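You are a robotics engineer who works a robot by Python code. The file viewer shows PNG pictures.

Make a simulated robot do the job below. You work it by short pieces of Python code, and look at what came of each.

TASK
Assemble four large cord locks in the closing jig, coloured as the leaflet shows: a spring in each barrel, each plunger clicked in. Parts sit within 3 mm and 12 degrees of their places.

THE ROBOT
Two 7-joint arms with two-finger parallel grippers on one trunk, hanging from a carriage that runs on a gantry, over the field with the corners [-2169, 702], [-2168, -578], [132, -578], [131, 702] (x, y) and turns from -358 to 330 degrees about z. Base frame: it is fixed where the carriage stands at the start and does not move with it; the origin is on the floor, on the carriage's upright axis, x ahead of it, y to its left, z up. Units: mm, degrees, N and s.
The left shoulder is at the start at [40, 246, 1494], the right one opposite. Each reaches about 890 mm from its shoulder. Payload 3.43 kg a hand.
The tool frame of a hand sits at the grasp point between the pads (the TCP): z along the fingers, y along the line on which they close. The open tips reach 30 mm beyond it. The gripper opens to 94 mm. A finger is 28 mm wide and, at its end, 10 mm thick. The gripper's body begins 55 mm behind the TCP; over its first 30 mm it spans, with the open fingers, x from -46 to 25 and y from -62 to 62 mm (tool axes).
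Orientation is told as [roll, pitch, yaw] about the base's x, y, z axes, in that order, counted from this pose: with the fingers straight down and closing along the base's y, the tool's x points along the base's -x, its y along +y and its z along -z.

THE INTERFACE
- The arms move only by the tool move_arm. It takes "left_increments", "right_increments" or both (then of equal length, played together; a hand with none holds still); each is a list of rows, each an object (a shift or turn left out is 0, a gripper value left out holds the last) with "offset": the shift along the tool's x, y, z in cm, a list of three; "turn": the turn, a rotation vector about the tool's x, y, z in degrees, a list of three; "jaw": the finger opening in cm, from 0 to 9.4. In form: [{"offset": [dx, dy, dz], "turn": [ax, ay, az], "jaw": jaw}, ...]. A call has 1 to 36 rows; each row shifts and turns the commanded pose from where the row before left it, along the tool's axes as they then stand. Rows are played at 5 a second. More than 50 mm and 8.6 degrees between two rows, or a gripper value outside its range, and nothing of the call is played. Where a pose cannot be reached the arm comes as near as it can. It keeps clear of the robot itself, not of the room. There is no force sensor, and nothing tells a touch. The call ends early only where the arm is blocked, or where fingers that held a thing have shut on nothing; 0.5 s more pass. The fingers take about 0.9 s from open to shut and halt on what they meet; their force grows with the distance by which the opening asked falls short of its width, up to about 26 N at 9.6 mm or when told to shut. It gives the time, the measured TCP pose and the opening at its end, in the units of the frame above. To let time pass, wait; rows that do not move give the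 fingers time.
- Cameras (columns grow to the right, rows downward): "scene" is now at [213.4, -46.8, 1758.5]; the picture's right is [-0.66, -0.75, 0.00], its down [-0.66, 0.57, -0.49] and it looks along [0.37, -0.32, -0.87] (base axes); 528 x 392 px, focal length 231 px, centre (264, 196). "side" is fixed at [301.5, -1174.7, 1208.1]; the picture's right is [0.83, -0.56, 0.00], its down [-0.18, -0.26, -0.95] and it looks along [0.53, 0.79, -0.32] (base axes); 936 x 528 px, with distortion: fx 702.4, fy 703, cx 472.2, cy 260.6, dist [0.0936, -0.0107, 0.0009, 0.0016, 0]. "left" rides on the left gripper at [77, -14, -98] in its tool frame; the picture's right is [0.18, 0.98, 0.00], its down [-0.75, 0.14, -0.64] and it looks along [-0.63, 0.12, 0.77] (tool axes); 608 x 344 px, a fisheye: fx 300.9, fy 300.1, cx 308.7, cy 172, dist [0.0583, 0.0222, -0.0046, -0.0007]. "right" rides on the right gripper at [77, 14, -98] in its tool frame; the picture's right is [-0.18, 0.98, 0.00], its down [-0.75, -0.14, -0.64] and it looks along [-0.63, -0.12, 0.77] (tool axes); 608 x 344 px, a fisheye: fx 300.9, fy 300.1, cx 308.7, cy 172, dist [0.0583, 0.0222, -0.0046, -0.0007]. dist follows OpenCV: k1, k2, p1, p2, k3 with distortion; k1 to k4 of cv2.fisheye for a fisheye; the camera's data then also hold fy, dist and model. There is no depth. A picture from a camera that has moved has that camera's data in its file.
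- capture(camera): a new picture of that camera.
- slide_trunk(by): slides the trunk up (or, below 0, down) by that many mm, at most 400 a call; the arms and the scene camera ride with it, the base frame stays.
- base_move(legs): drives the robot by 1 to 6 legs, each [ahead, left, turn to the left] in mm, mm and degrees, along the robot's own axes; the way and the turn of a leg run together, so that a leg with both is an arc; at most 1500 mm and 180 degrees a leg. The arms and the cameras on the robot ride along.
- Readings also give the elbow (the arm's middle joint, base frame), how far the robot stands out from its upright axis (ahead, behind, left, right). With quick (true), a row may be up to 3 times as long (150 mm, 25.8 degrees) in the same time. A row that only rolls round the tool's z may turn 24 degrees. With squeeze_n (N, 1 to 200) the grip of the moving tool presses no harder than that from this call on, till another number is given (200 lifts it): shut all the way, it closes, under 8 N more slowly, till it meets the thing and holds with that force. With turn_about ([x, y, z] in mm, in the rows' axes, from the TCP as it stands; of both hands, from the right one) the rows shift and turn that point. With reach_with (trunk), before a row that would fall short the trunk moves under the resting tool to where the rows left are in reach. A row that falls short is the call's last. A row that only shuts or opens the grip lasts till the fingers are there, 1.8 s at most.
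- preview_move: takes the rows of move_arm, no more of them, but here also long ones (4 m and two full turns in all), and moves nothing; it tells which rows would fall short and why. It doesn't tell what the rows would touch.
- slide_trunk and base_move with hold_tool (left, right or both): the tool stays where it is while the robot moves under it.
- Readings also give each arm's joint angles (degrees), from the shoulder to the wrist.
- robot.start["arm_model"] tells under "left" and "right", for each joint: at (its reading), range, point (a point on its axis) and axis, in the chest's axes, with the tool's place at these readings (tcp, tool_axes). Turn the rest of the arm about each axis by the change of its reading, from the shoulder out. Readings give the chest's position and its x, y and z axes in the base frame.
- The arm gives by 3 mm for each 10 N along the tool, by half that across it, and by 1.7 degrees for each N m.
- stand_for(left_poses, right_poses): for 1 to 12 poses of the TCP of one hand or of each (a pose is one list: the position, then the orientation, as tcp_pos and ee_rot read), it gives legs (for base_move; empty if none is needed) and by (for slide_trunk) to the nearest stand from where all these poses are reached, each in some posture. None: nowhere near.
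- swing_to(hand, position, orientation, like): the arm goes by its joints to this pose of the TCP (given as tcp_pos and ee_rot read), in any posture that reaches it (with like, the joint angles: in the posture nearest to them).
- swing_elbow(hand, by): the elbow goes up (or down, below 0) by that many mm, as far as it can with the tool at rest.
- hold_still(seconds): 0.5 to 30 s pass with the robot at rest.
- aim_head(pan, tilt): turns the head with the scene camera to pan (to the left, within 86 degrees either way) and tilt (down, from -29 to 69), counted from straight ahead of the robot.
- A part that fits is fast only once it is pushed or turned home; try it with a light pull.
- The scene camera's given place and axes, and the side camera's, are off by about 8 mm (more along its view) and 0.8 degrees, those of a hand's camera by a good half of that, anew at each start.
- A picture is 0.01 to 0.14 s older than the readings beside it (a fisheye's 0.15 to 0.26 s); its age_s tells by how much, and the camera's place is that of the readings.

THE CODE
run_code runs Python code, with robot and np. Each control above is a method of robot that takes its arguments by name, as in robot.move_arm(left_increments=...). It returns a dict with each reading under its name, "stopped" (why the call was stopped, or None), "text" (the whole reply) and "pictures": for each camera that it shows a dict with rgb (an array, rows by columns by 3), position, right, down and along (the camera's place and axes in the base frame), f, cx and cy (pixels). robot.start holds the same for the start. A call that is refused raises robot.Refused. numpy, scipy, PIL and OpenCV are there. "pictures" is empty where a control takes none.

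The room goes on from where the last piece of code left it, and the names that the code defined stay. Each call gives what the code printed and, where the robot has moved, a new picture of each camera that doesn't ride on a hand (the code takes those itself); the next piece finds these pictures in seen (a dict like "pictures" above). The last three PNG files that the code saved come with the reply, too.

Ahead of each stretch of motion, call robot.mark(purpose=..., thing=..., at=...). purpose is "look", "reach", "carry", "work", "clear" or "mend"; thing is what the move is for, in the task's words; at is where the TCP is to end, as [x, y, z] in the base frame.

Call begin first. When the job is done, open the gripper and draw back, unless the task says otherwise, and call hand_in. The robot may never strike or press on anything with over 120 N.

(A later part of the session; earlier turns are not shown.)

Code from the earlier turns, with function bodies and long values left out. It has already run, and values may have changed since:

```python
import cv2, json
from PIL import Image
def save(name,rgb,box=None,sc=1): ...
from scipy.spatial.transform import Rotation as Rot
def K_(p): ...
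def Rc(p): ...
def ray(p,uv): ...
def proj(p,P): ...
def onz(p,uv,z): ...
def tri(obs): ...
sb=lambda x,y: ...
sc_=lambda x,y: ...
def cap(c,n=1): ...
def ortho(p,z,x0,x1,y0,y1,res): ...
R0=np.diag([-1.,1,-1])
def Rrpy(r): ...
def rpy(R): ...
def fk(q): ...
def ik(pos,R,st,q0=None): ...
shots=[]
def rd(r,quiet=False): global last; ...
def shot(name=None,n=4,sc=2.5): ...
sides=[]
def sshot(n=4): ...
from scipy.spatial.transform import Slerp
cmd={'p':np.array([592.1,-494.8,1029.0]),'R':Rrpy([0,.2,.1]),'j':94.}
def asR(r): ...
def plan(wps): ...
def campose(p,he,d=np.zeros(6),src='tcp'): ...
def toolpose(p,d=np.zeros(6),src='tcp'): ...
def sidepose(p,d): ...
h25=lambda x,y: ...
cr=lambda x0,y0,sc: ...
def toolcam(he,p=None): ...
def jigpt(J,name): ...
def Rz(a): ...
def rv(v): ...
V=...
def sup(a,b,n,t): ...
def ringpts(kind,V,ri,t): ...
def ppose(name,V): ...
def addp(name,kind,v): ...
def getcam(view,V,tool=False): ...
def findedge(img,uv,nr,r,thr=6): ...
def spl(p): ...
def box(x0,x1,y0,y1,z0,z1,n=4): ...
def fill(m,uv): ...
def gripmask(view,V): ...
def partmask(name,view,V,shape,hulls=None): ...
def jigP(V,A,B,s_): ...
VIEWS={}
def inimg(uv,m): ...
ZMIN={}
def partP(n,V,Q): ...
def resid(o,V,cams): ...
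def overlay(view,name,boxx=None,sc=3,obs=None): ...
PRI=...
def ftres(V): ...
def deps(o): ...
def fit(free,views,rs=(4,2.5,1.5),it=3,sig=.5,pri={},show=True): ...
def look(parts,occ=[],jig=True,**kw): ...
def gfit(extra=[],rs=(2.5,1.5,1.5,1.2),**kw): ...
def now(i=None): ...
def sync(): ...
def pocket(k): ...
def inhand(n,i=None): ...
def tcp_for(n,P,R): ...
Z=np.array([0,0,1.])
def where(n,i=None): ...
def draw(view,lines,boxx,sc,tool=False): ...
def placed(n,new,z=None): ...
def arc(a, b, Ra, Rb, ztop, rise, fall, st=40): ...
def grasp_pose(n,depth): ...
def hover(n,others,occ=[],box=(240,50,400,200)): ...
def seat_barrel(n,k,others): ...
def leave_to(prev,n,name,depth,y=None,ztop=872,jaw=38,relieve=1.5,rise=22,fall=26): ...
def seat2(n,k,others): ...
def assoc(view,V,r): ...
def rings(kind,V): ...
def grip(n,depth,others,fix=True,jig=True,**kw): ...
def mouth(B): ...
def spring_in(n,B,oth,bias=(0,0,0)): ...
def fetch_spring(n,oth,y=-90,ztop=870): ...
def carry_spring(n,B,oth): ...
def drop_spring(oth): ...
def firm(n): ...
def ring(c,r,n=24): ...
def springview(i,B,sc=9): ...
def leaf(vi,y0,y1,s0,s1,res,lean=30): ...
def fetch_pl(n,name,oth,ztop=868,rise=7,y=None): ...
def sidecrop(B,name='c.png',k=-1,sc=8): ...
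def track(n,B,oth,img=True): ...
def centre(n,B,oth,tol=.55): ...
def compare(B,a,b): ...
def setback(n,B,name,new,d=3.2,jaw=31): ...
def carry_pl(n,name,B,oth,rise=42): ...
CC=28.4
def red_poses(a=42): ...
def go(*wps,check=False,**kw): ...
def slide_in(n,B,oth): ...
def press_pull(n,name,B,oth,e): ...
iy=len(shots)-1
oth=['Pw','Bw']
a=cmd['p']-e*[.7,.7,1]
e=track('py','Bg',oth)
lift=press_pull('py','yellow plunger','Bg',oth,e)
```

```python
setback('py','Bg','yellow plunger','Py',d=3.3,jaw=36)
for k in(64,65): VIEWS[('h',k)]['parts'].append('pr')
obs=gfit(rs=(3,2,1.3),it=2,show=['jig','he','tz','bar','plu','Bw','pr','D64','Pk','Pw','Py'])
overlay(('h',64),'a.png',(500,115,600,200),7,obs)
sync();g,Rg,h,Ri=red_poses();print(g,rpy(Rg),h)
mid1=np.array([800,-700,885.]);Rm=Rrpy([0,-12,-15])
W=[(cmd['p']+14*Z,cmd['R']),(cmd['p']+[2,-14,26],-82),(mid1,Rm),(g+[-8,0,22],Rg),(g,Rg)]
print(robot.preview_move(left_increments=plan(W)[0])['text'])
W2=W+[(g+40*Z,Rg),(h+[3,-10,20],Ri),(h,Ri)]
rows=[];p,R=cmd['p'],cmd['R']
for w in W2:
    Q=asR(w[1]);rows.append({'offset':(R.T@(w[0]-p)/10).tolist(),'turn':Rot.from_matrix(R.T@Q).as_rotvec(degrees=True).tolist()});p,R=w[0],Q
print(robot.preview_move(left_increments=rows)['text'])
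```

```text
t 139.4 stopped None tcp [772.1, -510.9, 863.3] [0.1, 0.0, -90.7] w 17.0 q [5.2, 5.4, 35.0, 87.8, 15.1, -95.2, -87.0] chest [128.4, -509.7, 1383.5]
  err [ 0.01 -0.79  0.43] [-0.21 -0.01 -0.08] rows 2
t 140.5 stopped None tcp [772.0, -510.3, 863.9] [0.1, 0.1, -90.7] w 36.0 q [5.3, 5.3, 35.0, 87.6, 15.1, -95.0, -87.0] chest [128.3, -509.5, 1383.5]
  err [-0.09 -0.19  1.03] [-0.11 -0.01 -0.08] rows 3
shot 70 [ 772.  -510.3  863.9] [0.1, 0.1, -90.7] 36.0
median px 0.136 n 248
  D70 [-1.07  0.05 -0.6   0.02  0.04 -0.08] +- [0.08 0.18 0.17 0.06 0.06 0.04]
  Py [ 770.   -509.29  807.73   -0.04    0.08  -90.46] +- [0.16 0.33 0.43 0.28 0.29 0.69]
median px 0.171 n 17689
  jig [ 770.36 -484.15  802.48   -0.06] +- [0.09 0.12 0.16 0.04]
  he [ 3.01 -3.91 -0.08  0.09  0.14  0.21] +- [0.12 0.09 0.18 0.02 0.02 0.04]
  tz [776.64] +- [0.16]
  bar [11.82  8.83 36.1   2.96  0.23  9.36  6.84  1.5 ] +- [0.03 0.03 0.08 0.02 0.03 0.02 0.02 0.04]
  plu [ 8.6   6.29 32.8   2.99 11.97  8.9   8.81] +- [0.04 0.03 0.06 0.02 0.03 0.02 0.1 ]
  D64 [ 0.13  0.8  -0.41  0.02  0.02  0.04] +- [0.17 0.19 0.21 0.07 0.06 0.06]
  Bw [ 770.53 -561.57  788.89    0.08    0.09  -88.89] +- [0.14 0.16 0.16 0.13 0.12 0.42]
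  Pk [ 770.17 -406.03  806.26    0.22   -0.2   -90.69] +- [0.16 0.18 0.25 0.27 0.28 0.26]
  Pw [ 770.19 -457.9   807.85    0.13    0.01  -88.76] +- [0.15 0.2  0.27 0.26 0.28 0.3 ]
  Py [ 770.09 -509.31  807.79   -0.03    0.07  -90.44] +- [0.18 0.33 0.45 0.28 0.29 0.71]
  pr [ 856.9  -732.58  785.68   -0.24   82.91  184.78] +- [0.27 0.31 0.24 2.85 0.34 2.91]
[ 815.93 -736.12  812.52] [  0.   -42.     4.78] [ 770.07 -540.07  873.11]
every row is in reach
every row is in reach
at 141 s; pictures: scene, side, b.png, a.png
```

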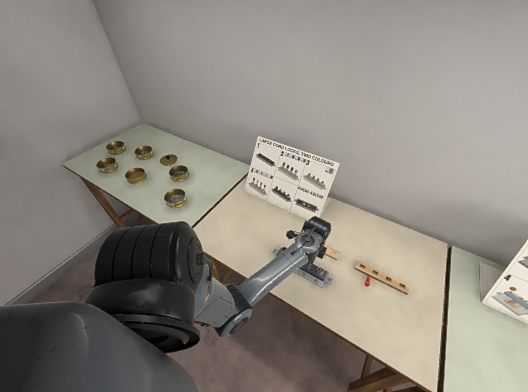

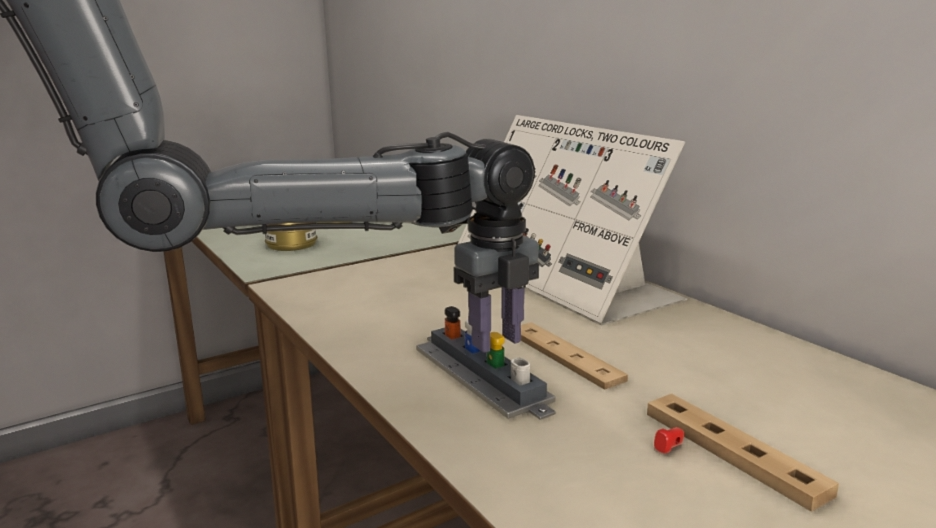

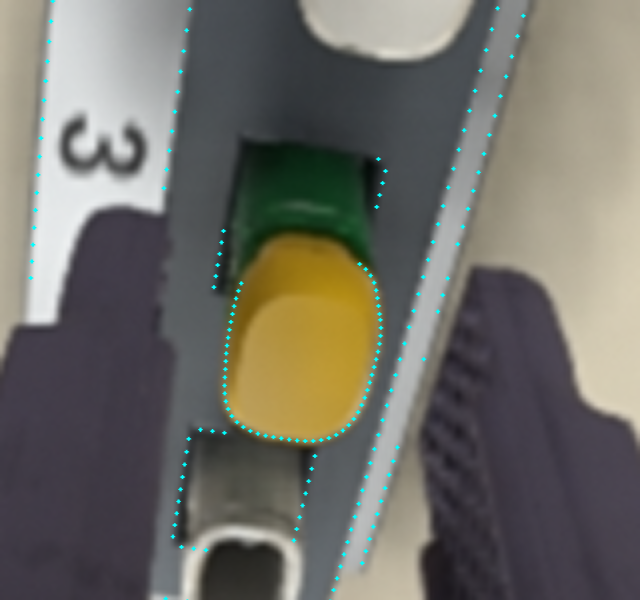

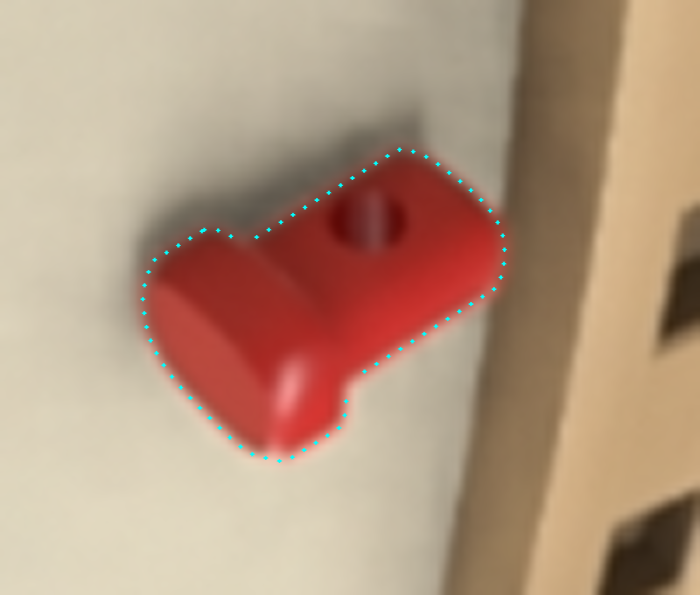

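```python
robot.mark(purpose='reach',thing='red plunger',at=g.tolist())
S=Slerp([0,1],Rot.from_matrix([asR(-82),Rg]))
W=[(cmd['p']+14*Z,cmd['R']),(cmd['p']+[2,-14,26],-82),(np.array([800,-700,875.]),S(.82).as_matrix()),(g+[-8,0,24],Rg),(g+[-3,0,8],Rg)]
go(*W)
i=look(['pr']);obs=fit(['D%d'%i],[('h',i)],rs=(5,3,1.5));print(now()[0]-cmd['p'],rpy(now()[1]))
overlay(('h',i),'a.png',(0,0,608,260),2.3,obs);overlay(('h',i),'b.png',(250,60,390,190),6,obs)
T,R=now();t,Q=ppose('pr',V);print('cap centre in tool',R.T@(t+Q[:,2]*CC-T))
```

```text
t 144.5 stopped None tcp [814.2, -736.0, 820.6] [0.2, -41.8, 5.0] w 36.0 q [30.6, -11.3, 31.4, 49.1, 44.2, -18.7, -8.1] chest [128.3, -509.6, 1384.1]
  err [-0.73  0.12  0.08] [0.13 0.21 0.35] rows 19
shot 71 [ 814.2 -736.   820.6] [0.2, -41.8, 5.0] 36.0
median px 0.81 n 65
  D71 [ 0.16  0.26 -0.12 -0.12 -0.04  0.02] +- [0.38 0.13 0.17 0.06 0.07 0.07]
[ 0.78 -1.08 -1.06] [  0.21 -41.78   4.88]
cap centre in tool [ 8.8   0.75 32.73]
at 144 s; pictures: scene, side, a.png, b.png
```

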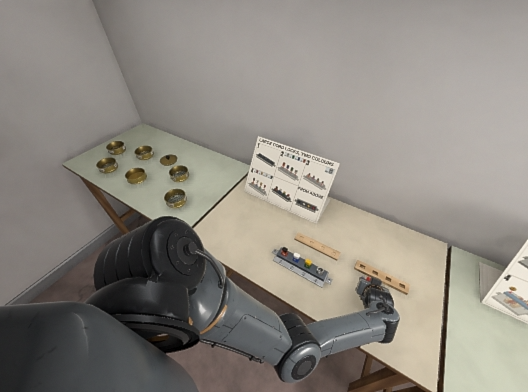

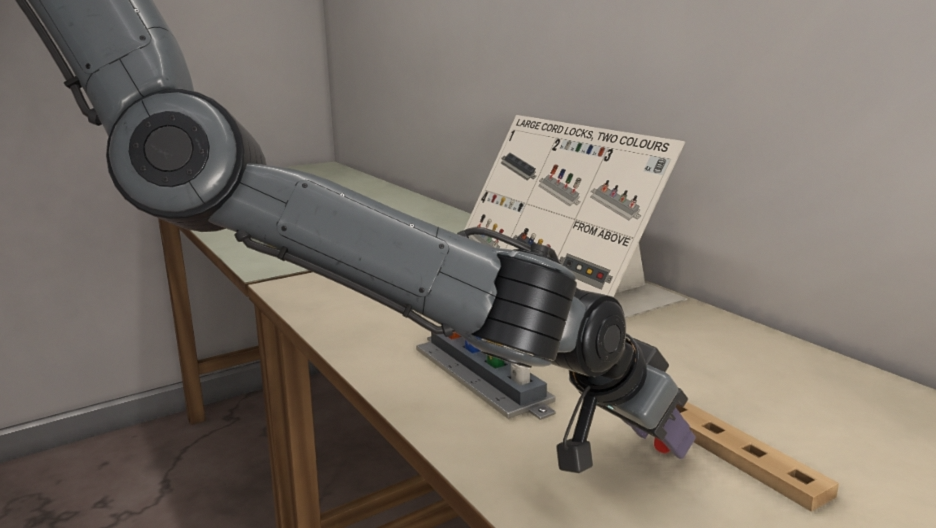

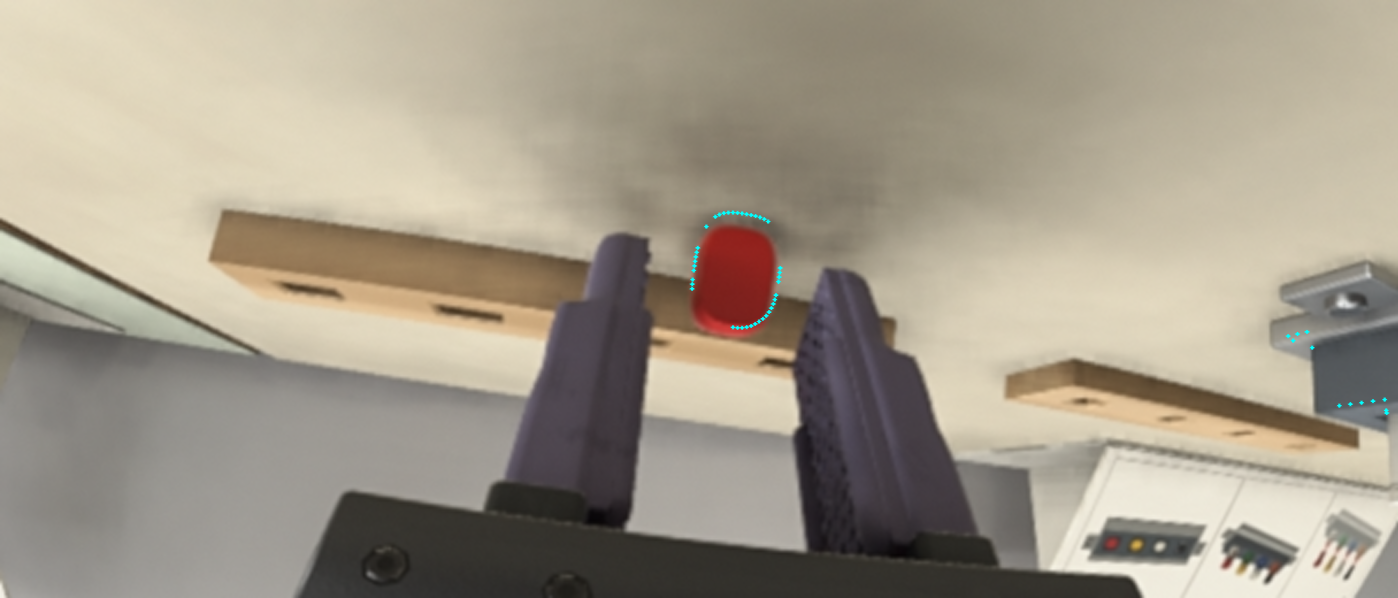

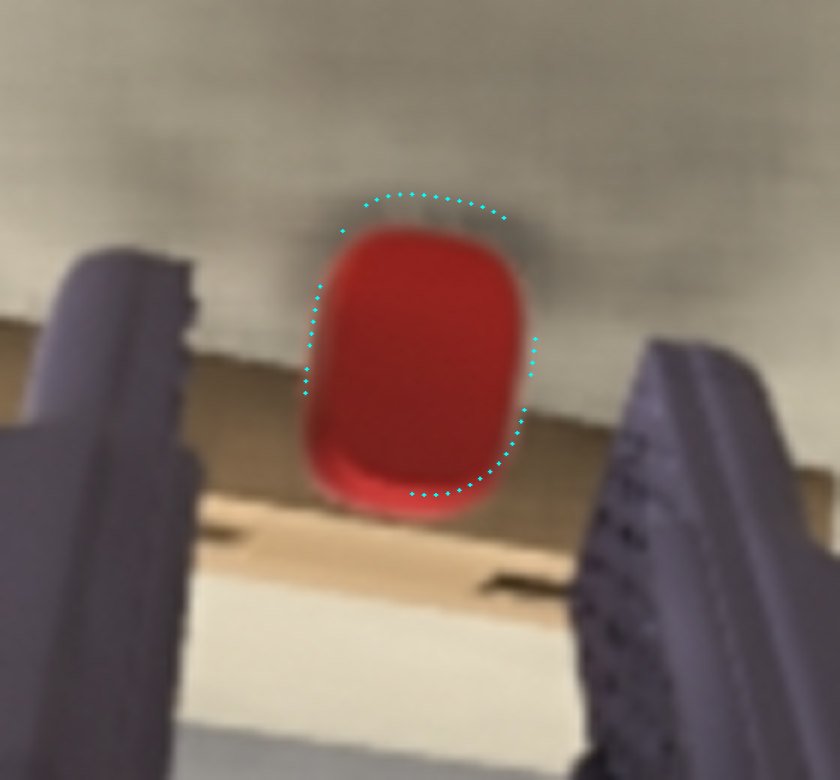

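```python
i=71;V['D71']=np.array([-1,.6,-2,0,0,0.]);PRI['D71']=(np.zeros(6),np.array([2,2,2,.12,.12,.12]))
obs=fit(['D71'],[('h',i)],rs=(5,3,2,1.5));print(now()[0]-cmd['p'],rpy(now()[1]))
overlay(('h',i),'a.png',(520,90,608,200),6,obs);overlay(('h',i),'b.png',(250,60,390,190),5,obs)
T,R=now();t,Q=ppose('pr',V);print('cap centre in tool',R.T@(t+Q[:,2]*CC-T))
P=np.array([[x,s_*y_,30] for x in np.linspace(-14,14,8) for s_ in(-1,) for y_ in(18,28)])@R.T+T
Image.fromarray(draw(('s',len(sides)-1),[(P,(0,255,255))],(635,400,715,475),10)).save('c.png')
print('low corner over table',(T+R@[14,0,32.7])[2]-V['tz'][0])
```

```text
median px 0.237 n 88
  D71 [-4.73 -0.38 -1.15 -0.08 -0.03 -0.01] +- [0.42 0.11 0.17 0.06 0.11 0.11]
[-4.11 -1.73 -2.09] [  0.27 -41.77   4.81]
cap centre in tool [ 4.44  0.95 35.25]
low corner over table 8.074056669284687
at 144 s; pictures: a.png, b.png, c.png
```

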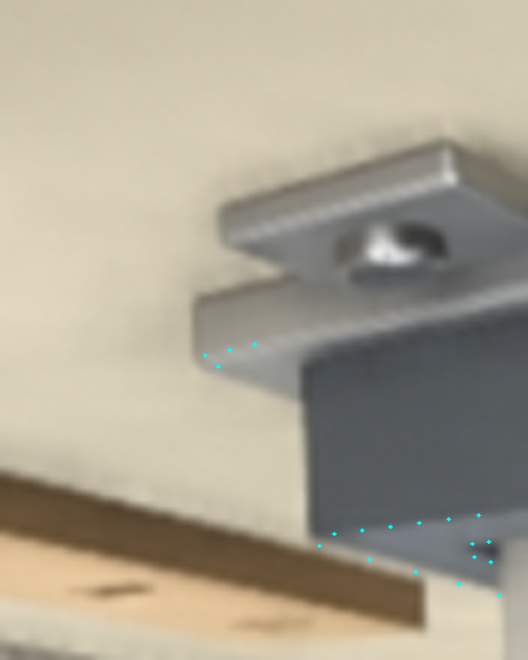

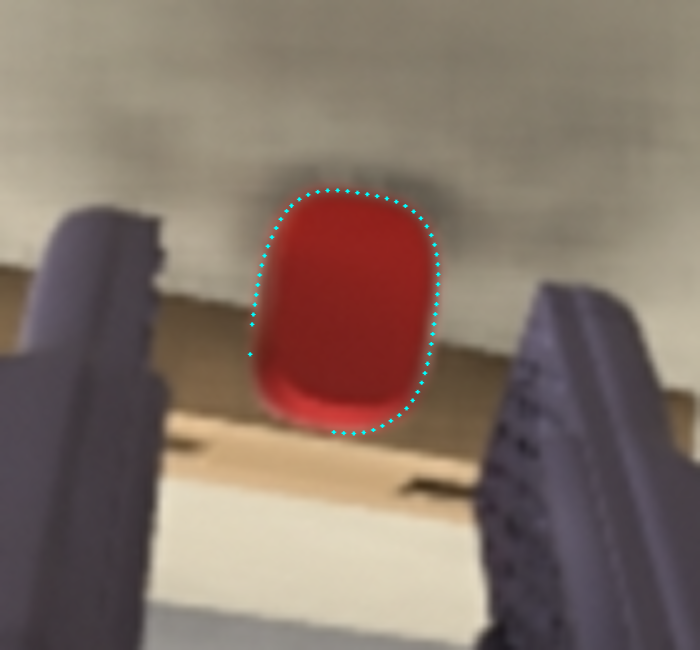

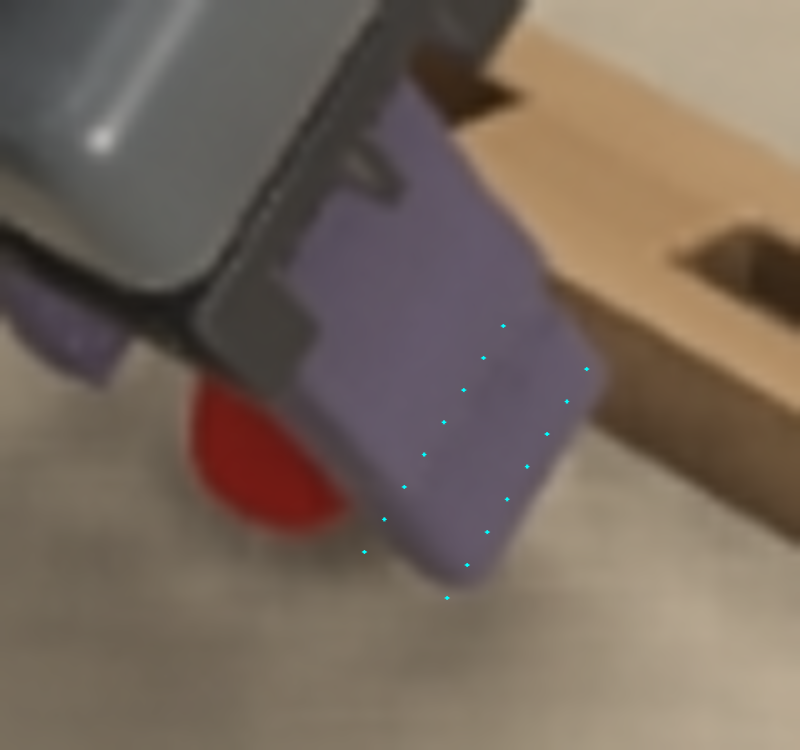

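```python
DZ=4.
_toolpose=toolpose
def toolpose(p,d=np.zeros(6),src='tcp'):
    T,R=_toolpose(p,d,src)
    return (T-DZ*(R[:,2]+Z) if R[2,2]>-.99 else T),R
V['D71'][:3]+=DZ*(shots[71]['R'][:,2]+Z)
def tr(P,R): R=asR(R);return np.array(P)+DZ*(R[:,2]+Z)
def sync():
    T,R=now();cmd['p']=tr(T,R);cmd['R']=R.copy()
G=np.array([5,0,27.3]);g,Rg,h,Ri=red_poses()
sync();print(tr(g,Rg)-cmd['p'])
go((tr(g,Rg),Rg,None,3.5))
i=look(['pr']);V['D%d'%i]=V['D71'].copy();PRI['D%d'%i]=PRI['D71']
obs=fit(['D%d'%i],[('h',i)],rs=(5,3,2,1.5));print(tr(*now())-cmd['p'],rpy(now()[1]))
T,R=now();t,Q=ppose('pr',V);print('cap centre in tool',R.T@(t+Q[:,2]*CC-T),'low corner',(T+R@[14,0,33.5])[2]-V['tz'][0])
overlay(('h',i),'b.png',(250,60,390,190),5,obs);save('c.png',sides[-1]['rgb'],(625,400,725,480),8)
```

```text
[ 5.51  1.57 -5.6 ]
t 145.6 stopped None tcp [820.4, -734.5, 815.2] [0.0, -42.2, 4.6] w 36.0 q [30.9, -10.4, 31.8, 47.3, 42.8, -17.8, -7.2] chest [128.5, -509.7, 1384.1]
  err [1.41 1.53 1.36] [ 0.02 -0.2  -0.18] rows 5
shot 72 [ 820.4 -734.5  815.2] [0.0, -42.2, 4.6] 36.0
median px 0.263 n 94
  D72 [-4.36  0.58 -0.78 -0.07 -0.05 -0.03] +- [0.4  0.1  0.14 0.06 0.12 0.11]
[-0.92  1.   -0.18] [ -0.01 -42.17   4.66]
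cap centre in tool [ 4.33 -1.04 27.71] low corner 1.7597201601803363
at 146 s; pictures: scene, side, b.png, c.png
```

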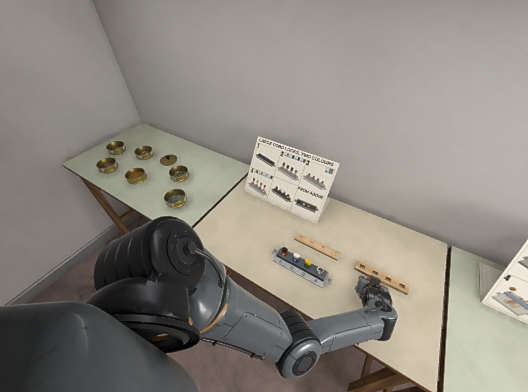

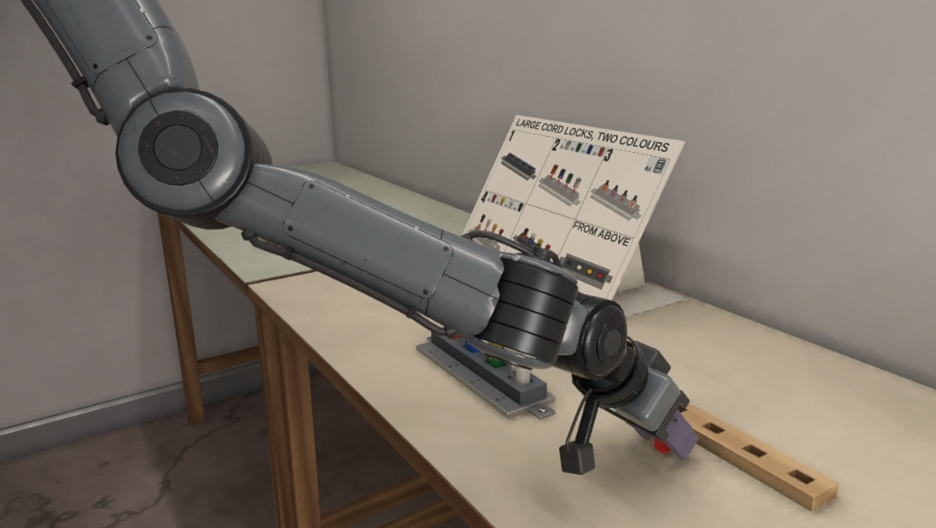

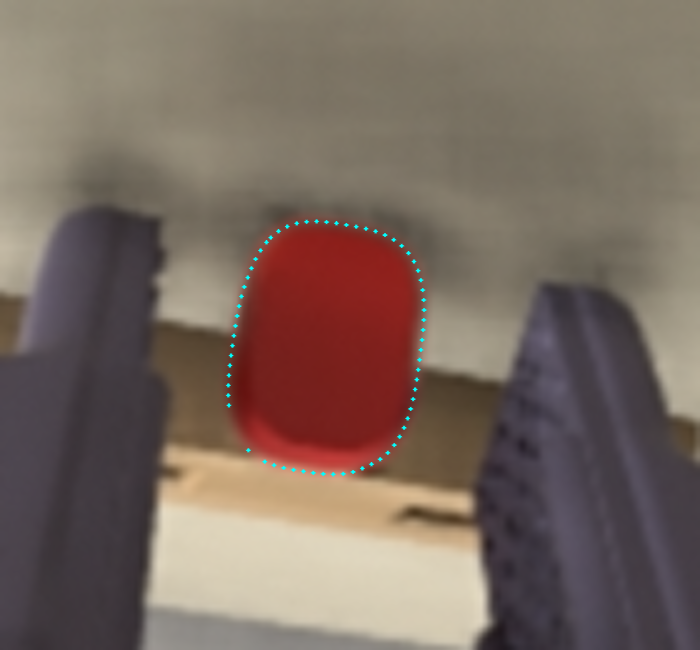

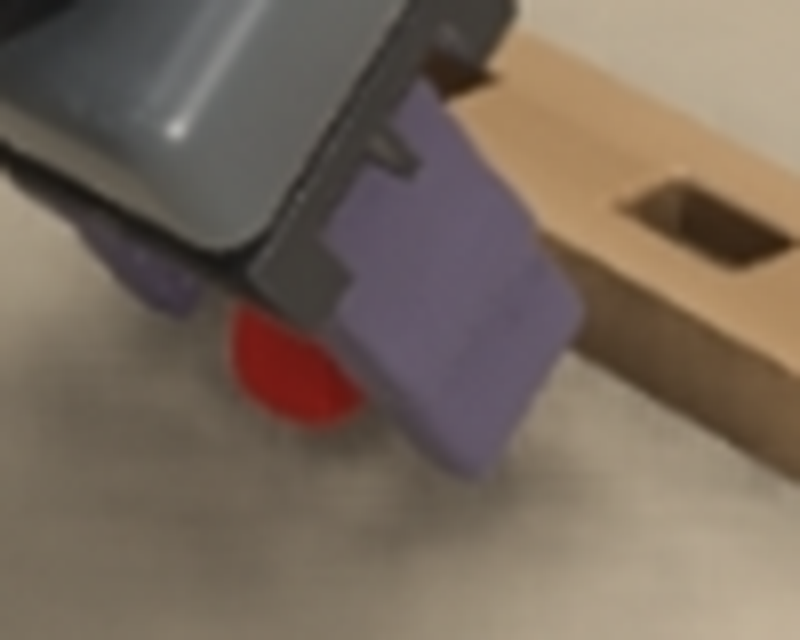

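```python
sync();go((cmd['p'],cmd['R'],0))
i=look([],occ=['pr']);V['D%d'%i]=V['D72'].copy();PRI['D%d'%i]=PRI['D71']
print(toolpose(shots[i],src='cam')[0]-toolpose(shots[72],src='cam')[0])
T,R=now(72);t,Q=ppose('pr',V);M=R0.T@R.T@Q@Rz(180);v=Rot.from_matrix(M).as_rotvec(degrees=True);print(v)
tt=R.T@(t-T);addp('@pr','plu',[tt[0],0,tt[2],0,v[1],0]);PRI['@pr']=(V['@pr'].copy(),np.array([1,.4,1,1,1,1]));print(V['@pr'])
VIEWS[('h',i)].update(parts=['@pr'],occ=[],jig=False)
obs=fit(['@pr'],[('h',i)],rs=(3,1.5));overlay(('h',i),'b.png',(250,60,390,190),6,obs);save('c.png',sides[-1]['rgb'],(625,400,725,480),8)
```

```text
t 146.8 stopped None tcp [820.0, -734.2, 814.9] [0.0, -42.2, 4.6] w 16.8 q [30.9, -10.4, 31.8, 47.3, 42.8, -17.8, -7.2] chest [128.3, -509.5, 1384.1]
  err [1.92 0.84 1.24] [ 0.01 -0.03 -0.06] rows 3
shot 73 [ 820.  -734.2  814.9] [0.0, -42.2, 4.6] 16.8
[-0.41  0.41 -0.25]
[  0.35 -40.74   0.13]
[-14.21   0.    49.22   0.   -40.74   0.  ]
median px 0.113 n 34
  @pr [-13.59  -0.05  50.22   0.12 -41.14   0.05] +- [0.49 0.31 0.55 0.71 0.9  0.95]
at 147 s; pictures: scene, side, b.png, c.png
```

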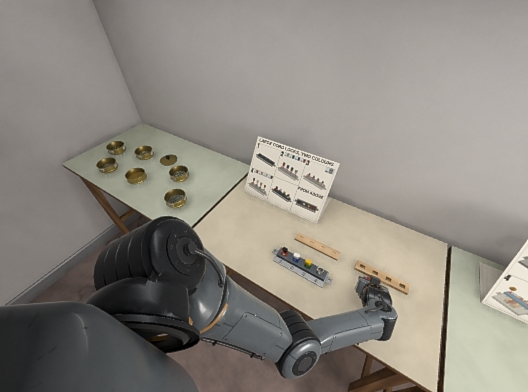

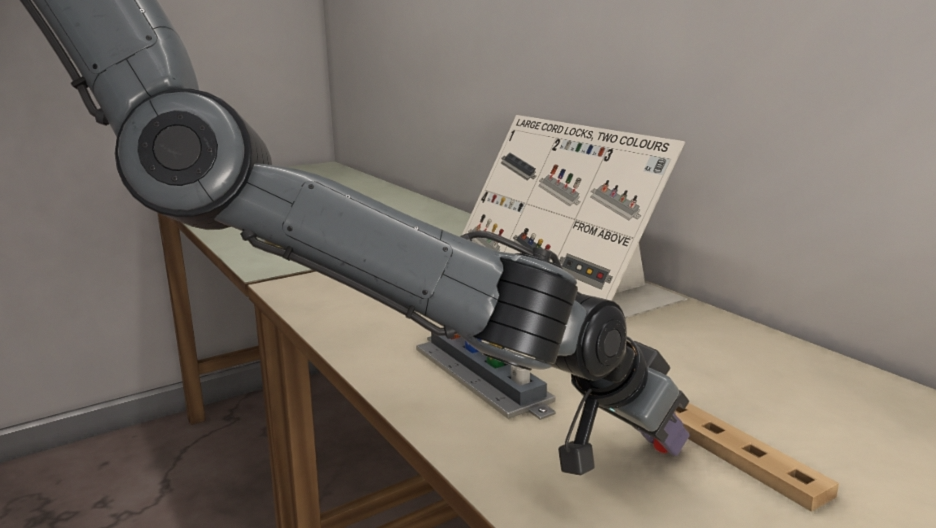

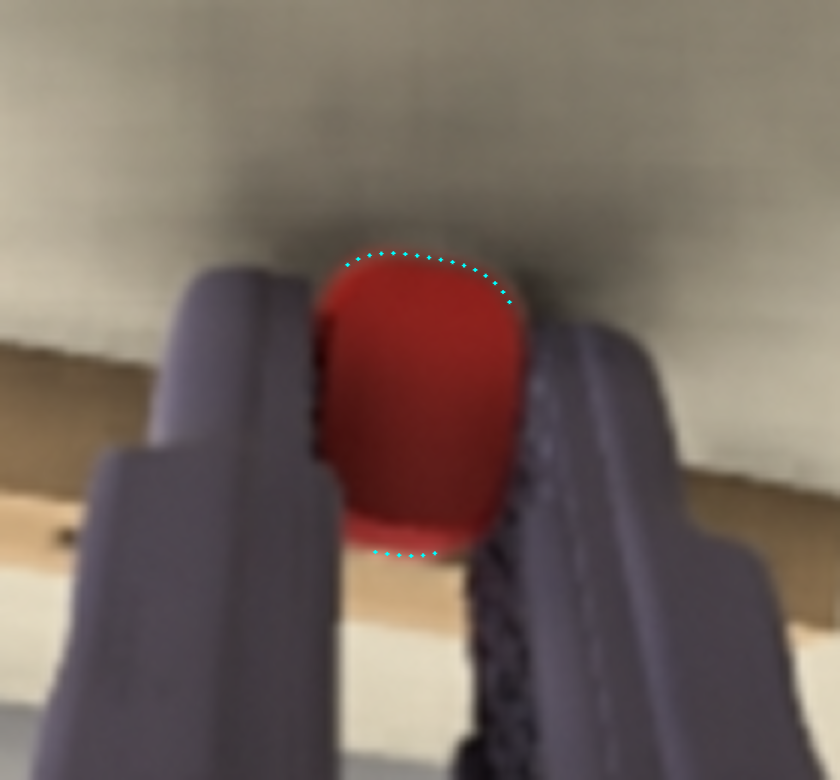

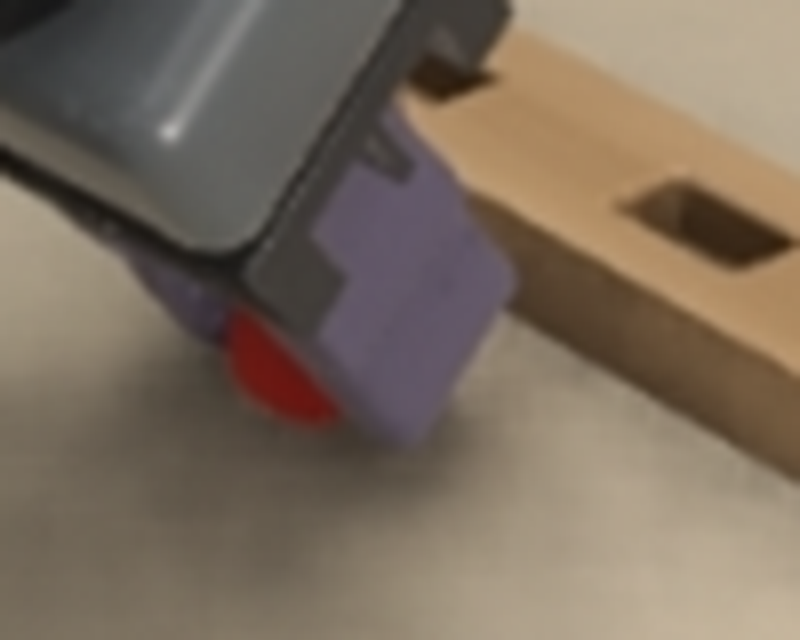

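```python
sync();Ri=Rrpy([0,-V['@pr'][4],V['Bw'][5]+180]);print((Ri@ppose('@pr',V)[1]).round(3))
h=tr(tcp_for('pr',mouth('Bw')+8*Z,Ri),Ri)
robot.mark(purpose='carry',thing='red plunger',at=(h-17*Z).tolist())
S=Slerp([0,1],Rot.from_matrix([cmd['R'],Ri]));a=cmd['p'].copy()
W=[(a+[-2,0,20],cmd['R']),(a+[-8,12,52],S(.06).as_matrix()),(h+[3,-14,20],S(.97).as_matrix()),(h+9*Z,Ri),(h,Ri)]
go(*W)
oth=['Py','Pw']
i=look(['@pr']+oth,occ=['Bw','Bg2']);V['D%d'%i]=np.zeros(6);PRI['D%d'%i]=PRI['D71']
obs=fit(['D%d'%i],[('h',i)],rs=(8,6,4,2,1.5));obs=fit(['@pr'],[('h',73),('h',i)],rs=(2,1.5))
print(tr(*now())-cmd['p'],where('pr'),where('pr')[0]-mouth('Bw'))
overlay(('h',i),'b.png',(150,0,470,250),4,obs);sidecrop('Bw',sc=10)
```

```text
[[-0.02 -1.    0.  ]
 [ 1.   -0.02  0.  ]
 [ 0.    0.    1.  ]]
t 150.8 stopped None tcp [774.0, -540.8, 882.2] [0.2, 41.0, 91.2] w 16.8 q [29.3, -0.3, 68.4, 77.0, 67.3, -104.4, 13.7] chest [128.3, -509.4, 1384.0]
  err [1.95 0.66 1.46] [ 0.14  0.15 -0.04] rows 19
shot 74 [ 774.  -540.8  882.2] [0.2, 41.0, 91.2] 16.8
median px 0.258 n 67
  D74 [-0.91 -1.51  1.16 -0.03  0.05 -0.03] +- [0.2  0.18 0.89 0.12 0.11 0.11]
median px 0.21 n 88
  @pr [-13.33  -0.05  49.73   0.15 -41.23  -0.15] +- [0.46 0.3  0.47 0.7  0.9  0.92]
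[ 3.36 -1.08  2.4 ] (array([ 773.57, -562.55,  835.91]), array([ 0.41, -0.14]), np.float64(90.73684573099425)) [ 3.08 -0.93 10.92]
at 151 s; pictures: scene, side, b.png, c.png
```

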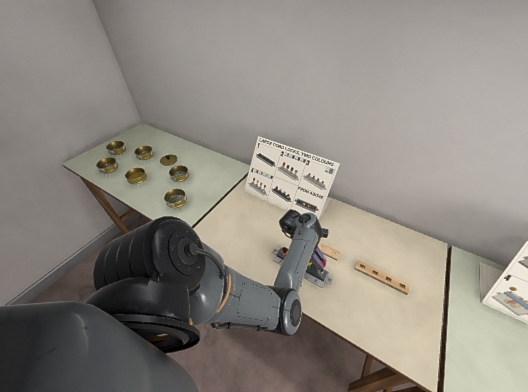

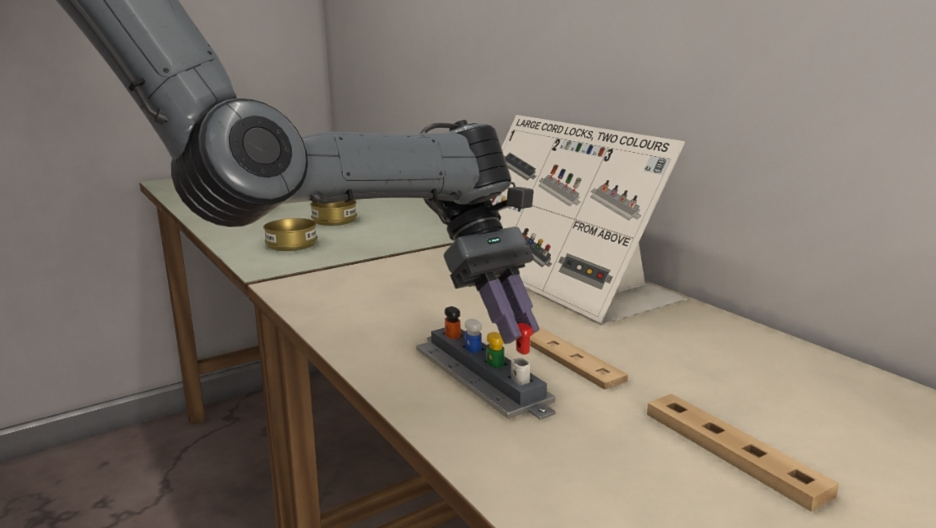

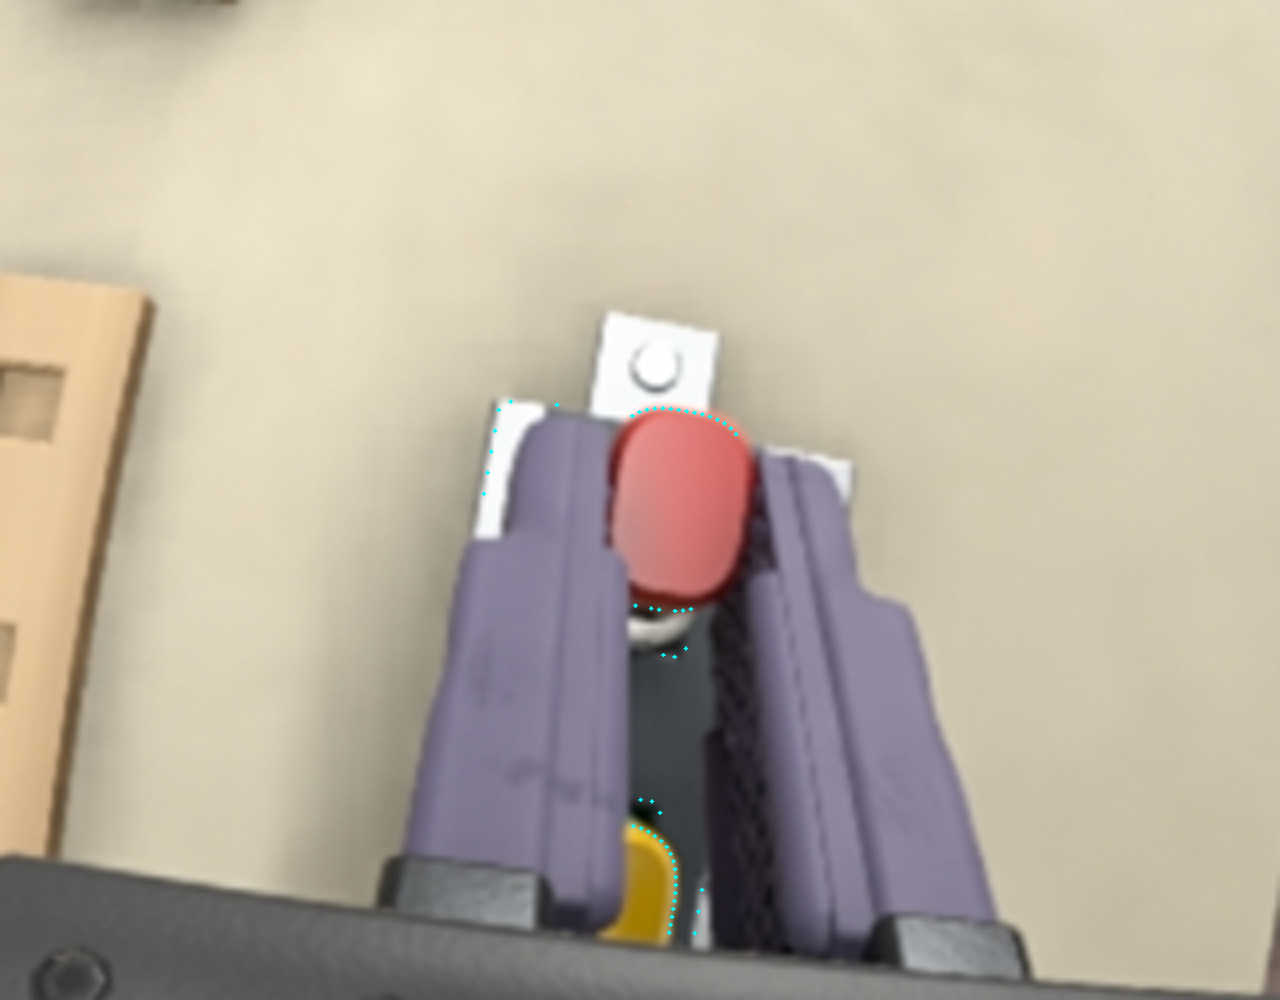

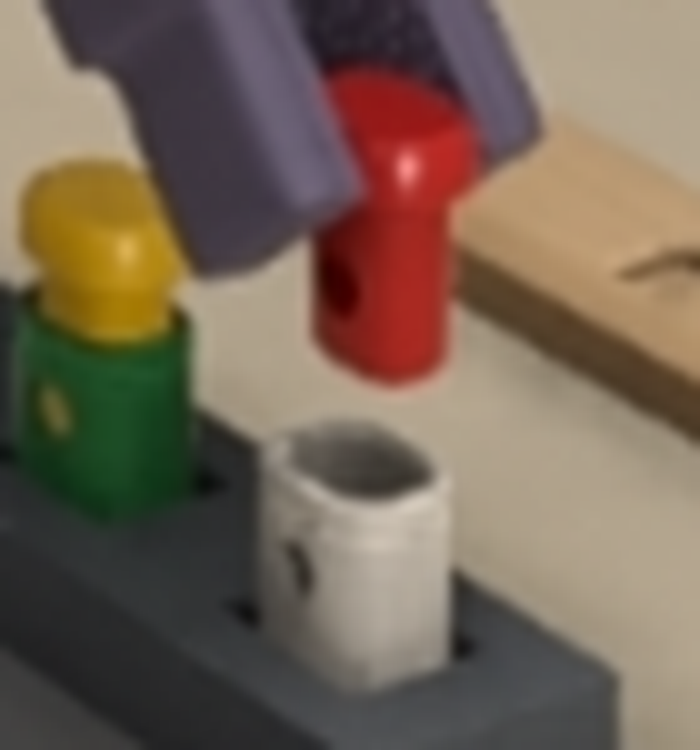

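```python
_gm=gripmask
def gripmask(view,V):
    m=_gm(view,V)
    if not VIEWS.get(view,{}).get('col'): return m
    p=shots[view[1]] if view[0]=='h' else sides[view[1]];im=p['rgb']
    c=((im[...,2]-im[...,1]>5)&(im[...,0]-im[...,1]>2)&(im[...,0]<im[...,2]+12)).astype(np.uint8)
    c=cv2.dilate(cv2.morphologyEx(c,cv2.MORPH_CLOSE,np.ones((3,3),np.uint8)),np.ones((5,5),np.uint8))&cv2.dilate(m,np.ones((9,9),np.uint8))
    if view[0]=='h': c[212:]|=m[212:]
    return c
def red_meas(i,first=False):
    VIEWS[('h',i)].update(col=True,parts=['@pr','Py','Bw'],occ=['Bg2'],mouth=False,chk=True)
    PRI['D%d'%i]=(V['D74'].copy(),np.array([1.5,1.5,1.,.1,.1,.1]));V['D%d'%i]=V['D74'].copy()
    obs=fit(['D%d'%i],[('h',i)],rs=(4,2.5,1.5));overlay(('h',i),'b.png',(255,60,385,245),5,obs)
    P,tl,yw=where('pr',i);print('hand cam',P-mouth('Bw'),tl,yw)
    sv=('s',shots[i]['side']);T,R=now(i);M=Rz(-yw)@R@ppose('@pr',V)[1];v=Rot.from_matrix(M).as_rotvec(degrees=True)
    addp('Prw','plu',[*P,v[0],v[1],yw]);VIEWS[sv]=dict(parts=['Prw'],occ=[],jig=False,col=True)
    if P[2]<829: ZMIN['Prw']=829
    o=fit(['Prw'],[sv],rs=(3,2,1.3),pri={'Prw':(V['Prw'].copy(),np.array([.4,.7,2,.7,1.5,1]))})
    overlay(sv,'c.png',(490,310,555,395),9,o);print('with side cam',V['Prw'][:3]-mouth('Bw'))
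    addp('Bws','bar',V['Bw']);ZMIN['Bws']=ZMIN['Bw'];VIEWS[sv]=dict(parts=['Bws'],occ=['Prw'],jig=False,col=True)
    if first: fit(['Bws'],[sv],rs=(2,1.3),pri={'Bws':(V['Bw'].copy(),np.array([.7,.7,.5,.1,.1,1]))});print(V['Bw'])
    del VIEWS[sv]
red_meas(74,True)
```

```text
median px 0.389 n 96
  D74 [-0.9  -1.46  1.37 -0.05  0.08 -0.07] +- [0.15 0.15 0.63 0.1  0.09 0.09]
hand cam [ 3.06 -0.89 11.14] [ 0.44 -0.11] 90.69634248002066
median px 0.167 n 33
  Prw [ 773.32 -561.86  837.83    0.3     0.31   90.76] +- [0.33 0.47 0.38 0.66 1.25 0.98]
with side cam [ 2.83 -0.24 12.84]
median px 0.171 n 37
  Bws [ 770.47 -561.6   788.77    0.08    0.09  -89.3 ] +- [0.39 0.49 0.33 0.1  0.1  0.95]
[ 770.53 -561.57  788.89    0.08    0.09  -88.89]
at 151 s; pictures: b.png, c.png
```

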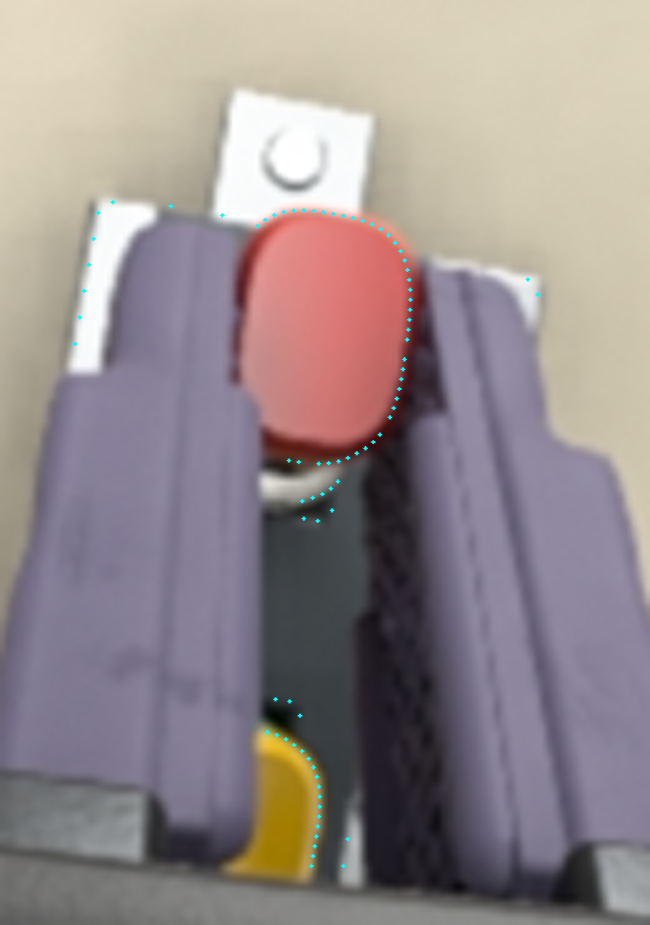

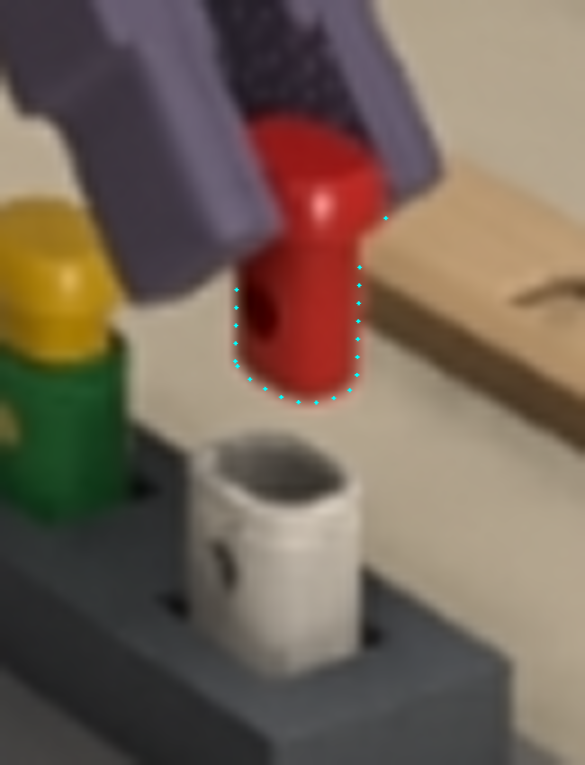

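```python
t,Q=ppose('@pr',V);d=toolcam(V['he'])['position']-(t+Q[:,2]*CC);d/=np.linalg.norm(d);V['@pr'][:3]+=1.7*d
print(where('pr')[0]-mouth('Bw'))
sync();e=V['Prw'][:3]-mouth('Bw');a=cmd['p']-e*[.92,.9,1]
go((a+7*Z,cmd['R']),(a+2.3*Z,cmd['R'],None,2.5))
i=look([]);red_meas(i)
```

```text
[ 3.26 -0.58 12.8 ]
t 151.8 stopped None tcp [772.8, -541.7, 870.0] [0.1, 41.0, 91.1] w 16.8 q [30.6, -0.7, 71.3, 75.6, 66.7, -102.0, 11.9] chest [128.3, -509.5, 1384.0]
  err [-0.01  0.57 -2.81] [ 0.12 -0.23  0.14] rows 5
shot 75 [ 772.8 -541.7  870. ] [0.1, 41.0, 91.1] 16.8
median px 0.287 n 100
  D75 [-1.1  -0.46  1.33 -0.06  0.12 -0.13] +- [0.12 0.14 0.49 0.1  0.09 0.08]
hand cam [ 0.36 -0.4   2.23] [ 0.44 -0.14] 90.67896263041101
median px 0.2 n 24
  Prw [ 770.83 -562.    827.25    0.38    0.05   90.84] +- [0.34 0.49 0.92 0.67 1.28 0.98]
with side cam [ 0.34 -0.38  2.26]
at 152 s; pictures: scene, side, b.png, c.png
```

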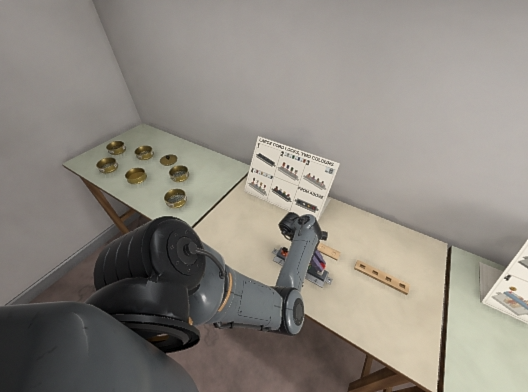

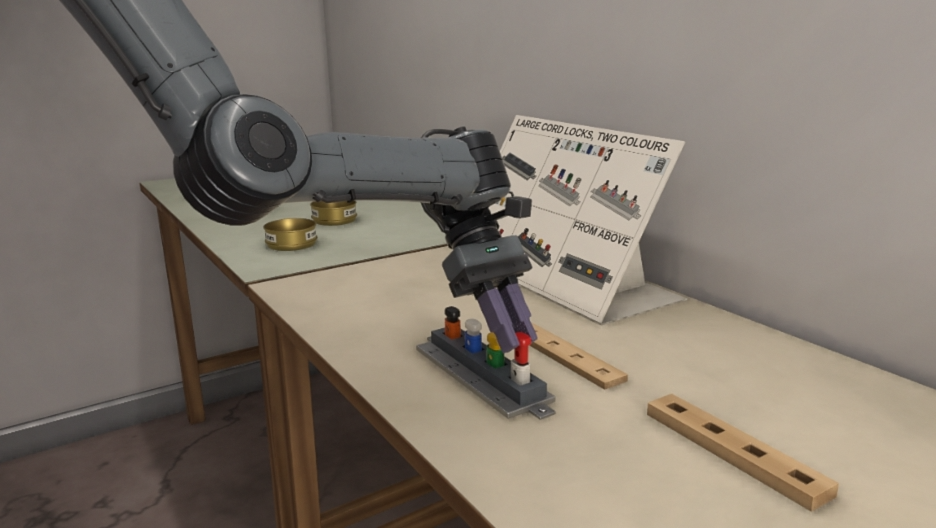

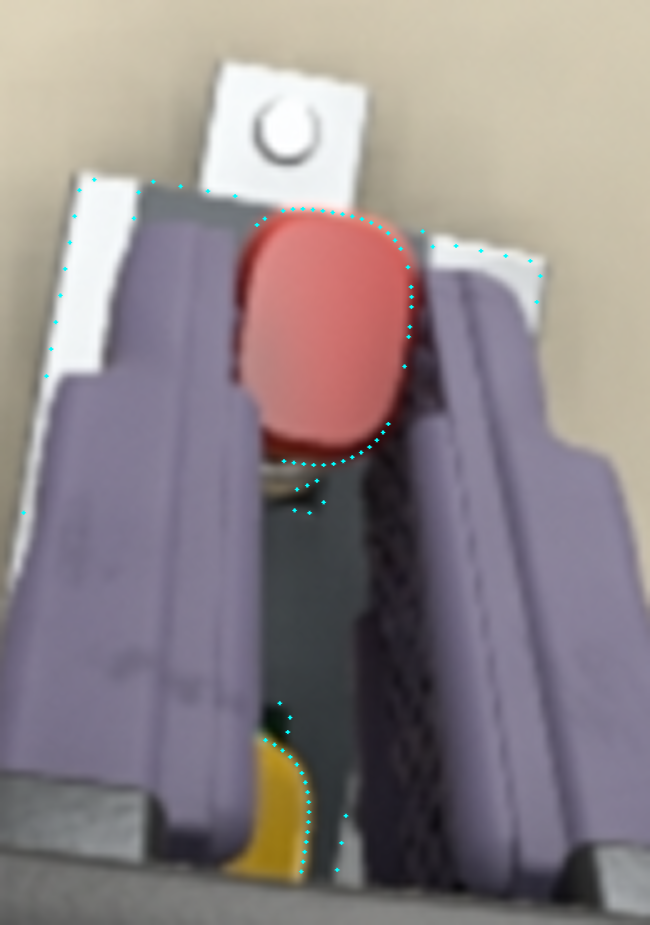

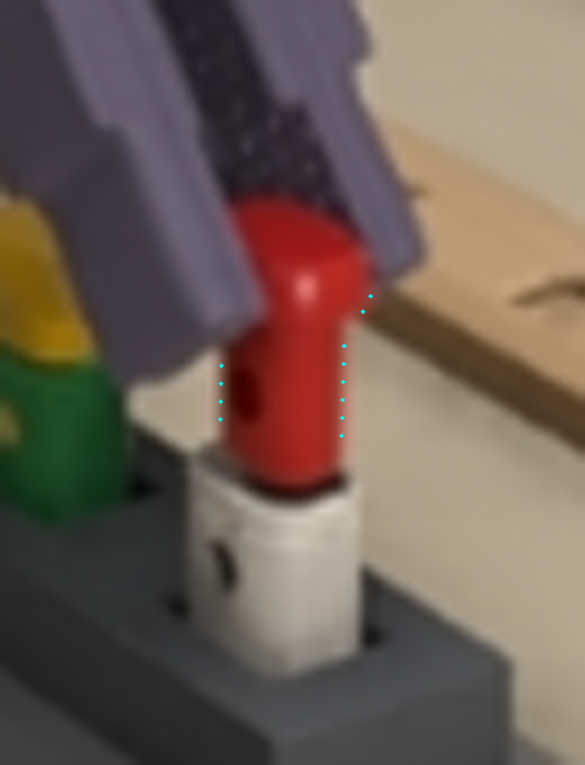

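```python
sync();e=V['Prw'][:3]-mouth('Bw');a=cmd['p']-e*[.8,.6,1]
go((a+.8*Z,cmd['R']),(a-4*Z,cmd['R'],None,2.5))
i=look([]);red_meas(i);e=where('pr')[0]-mouth('Bw')
print(shots[i]['tcp']-shots[i-1]['tcp'])
assert e[2]<-2.5 and (shots[i]['tcp']-shots[i-1]['tcp'])[2]<-4.5
go((a-8.5*Z,cmd['R'],None,2.5))
i=look([]);red_meas(i)
```

```text
t 152.9 stopped None tcp [770.3, -541.2, 865.2] [0.1, 41.0, 91.1] w 16.8 q [31.6, -0.6, 73.2, 74.4, 66.1, -100.3, 10.9] chest [128.3, -509.5, 1384.0]
  err [-1.94  0.9  -1.33] [ 0.09 -0.22  0.16] rows 5
shot 76 [ 770.3 -541.2  865.2] [0.1, 41.0, 91.1] 16.8
median px 0.331 n 109
  D76 [-1.77 -2.02  1.92 -0.08  0.09 -0.11] +- [0.11 0.13 0.42 0.1  0.09 0.08]
hand cam [-0.22 -0.8  -4.47] [ 0.51 -0.17] 90.59258938756044
median px 0.206 n 20
  Prw [ 770.29 -562.46  821.17    0.5    -0.01   90.7 ] +- [0.35 0.52 0.94 0.68 1.3  0.99]
with side cam [-0.19 -0.83 -3.82]
[-2.5  0.5 -4.8]
t 153.8 stopped None tcp [771.0, -540.3, 861.4] [0.1, 41.0, 91.1] w 16.8 q [32.2, -0.6, 74.4, 73.7, 65.6, -99.4, 10.3] chest [128.3, -509.5, 1384.0]
  err [-1.24  1.8  -0.63] [ 0.09 -0.22  0.16] rows 4
shot 77 [ 771.  -540.3  861.4] [0.1, 41.0, 91.1] 16.8
median px 0.275 n 114
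  D77 [-0.6  -0.42  1.43 -0.08  0.12 -0.12] +- [0.1  0.12 0.37 0.1  0.09 0.08]
hand cam [-0.1  -0.74 -8.14] [ 0.41 -0.06] 90.56669460472519
median px 0.091 n 15
  Prw [ 770.39 -562.37  816.86    0.37    0.07   90.56] +- [0.36 0.56 2.   0.68 1.35 1.  ]
with side cam [-0.1  -0.74 -8.14]
at 154 s; pictures: scene, side, b.png, c.png
```

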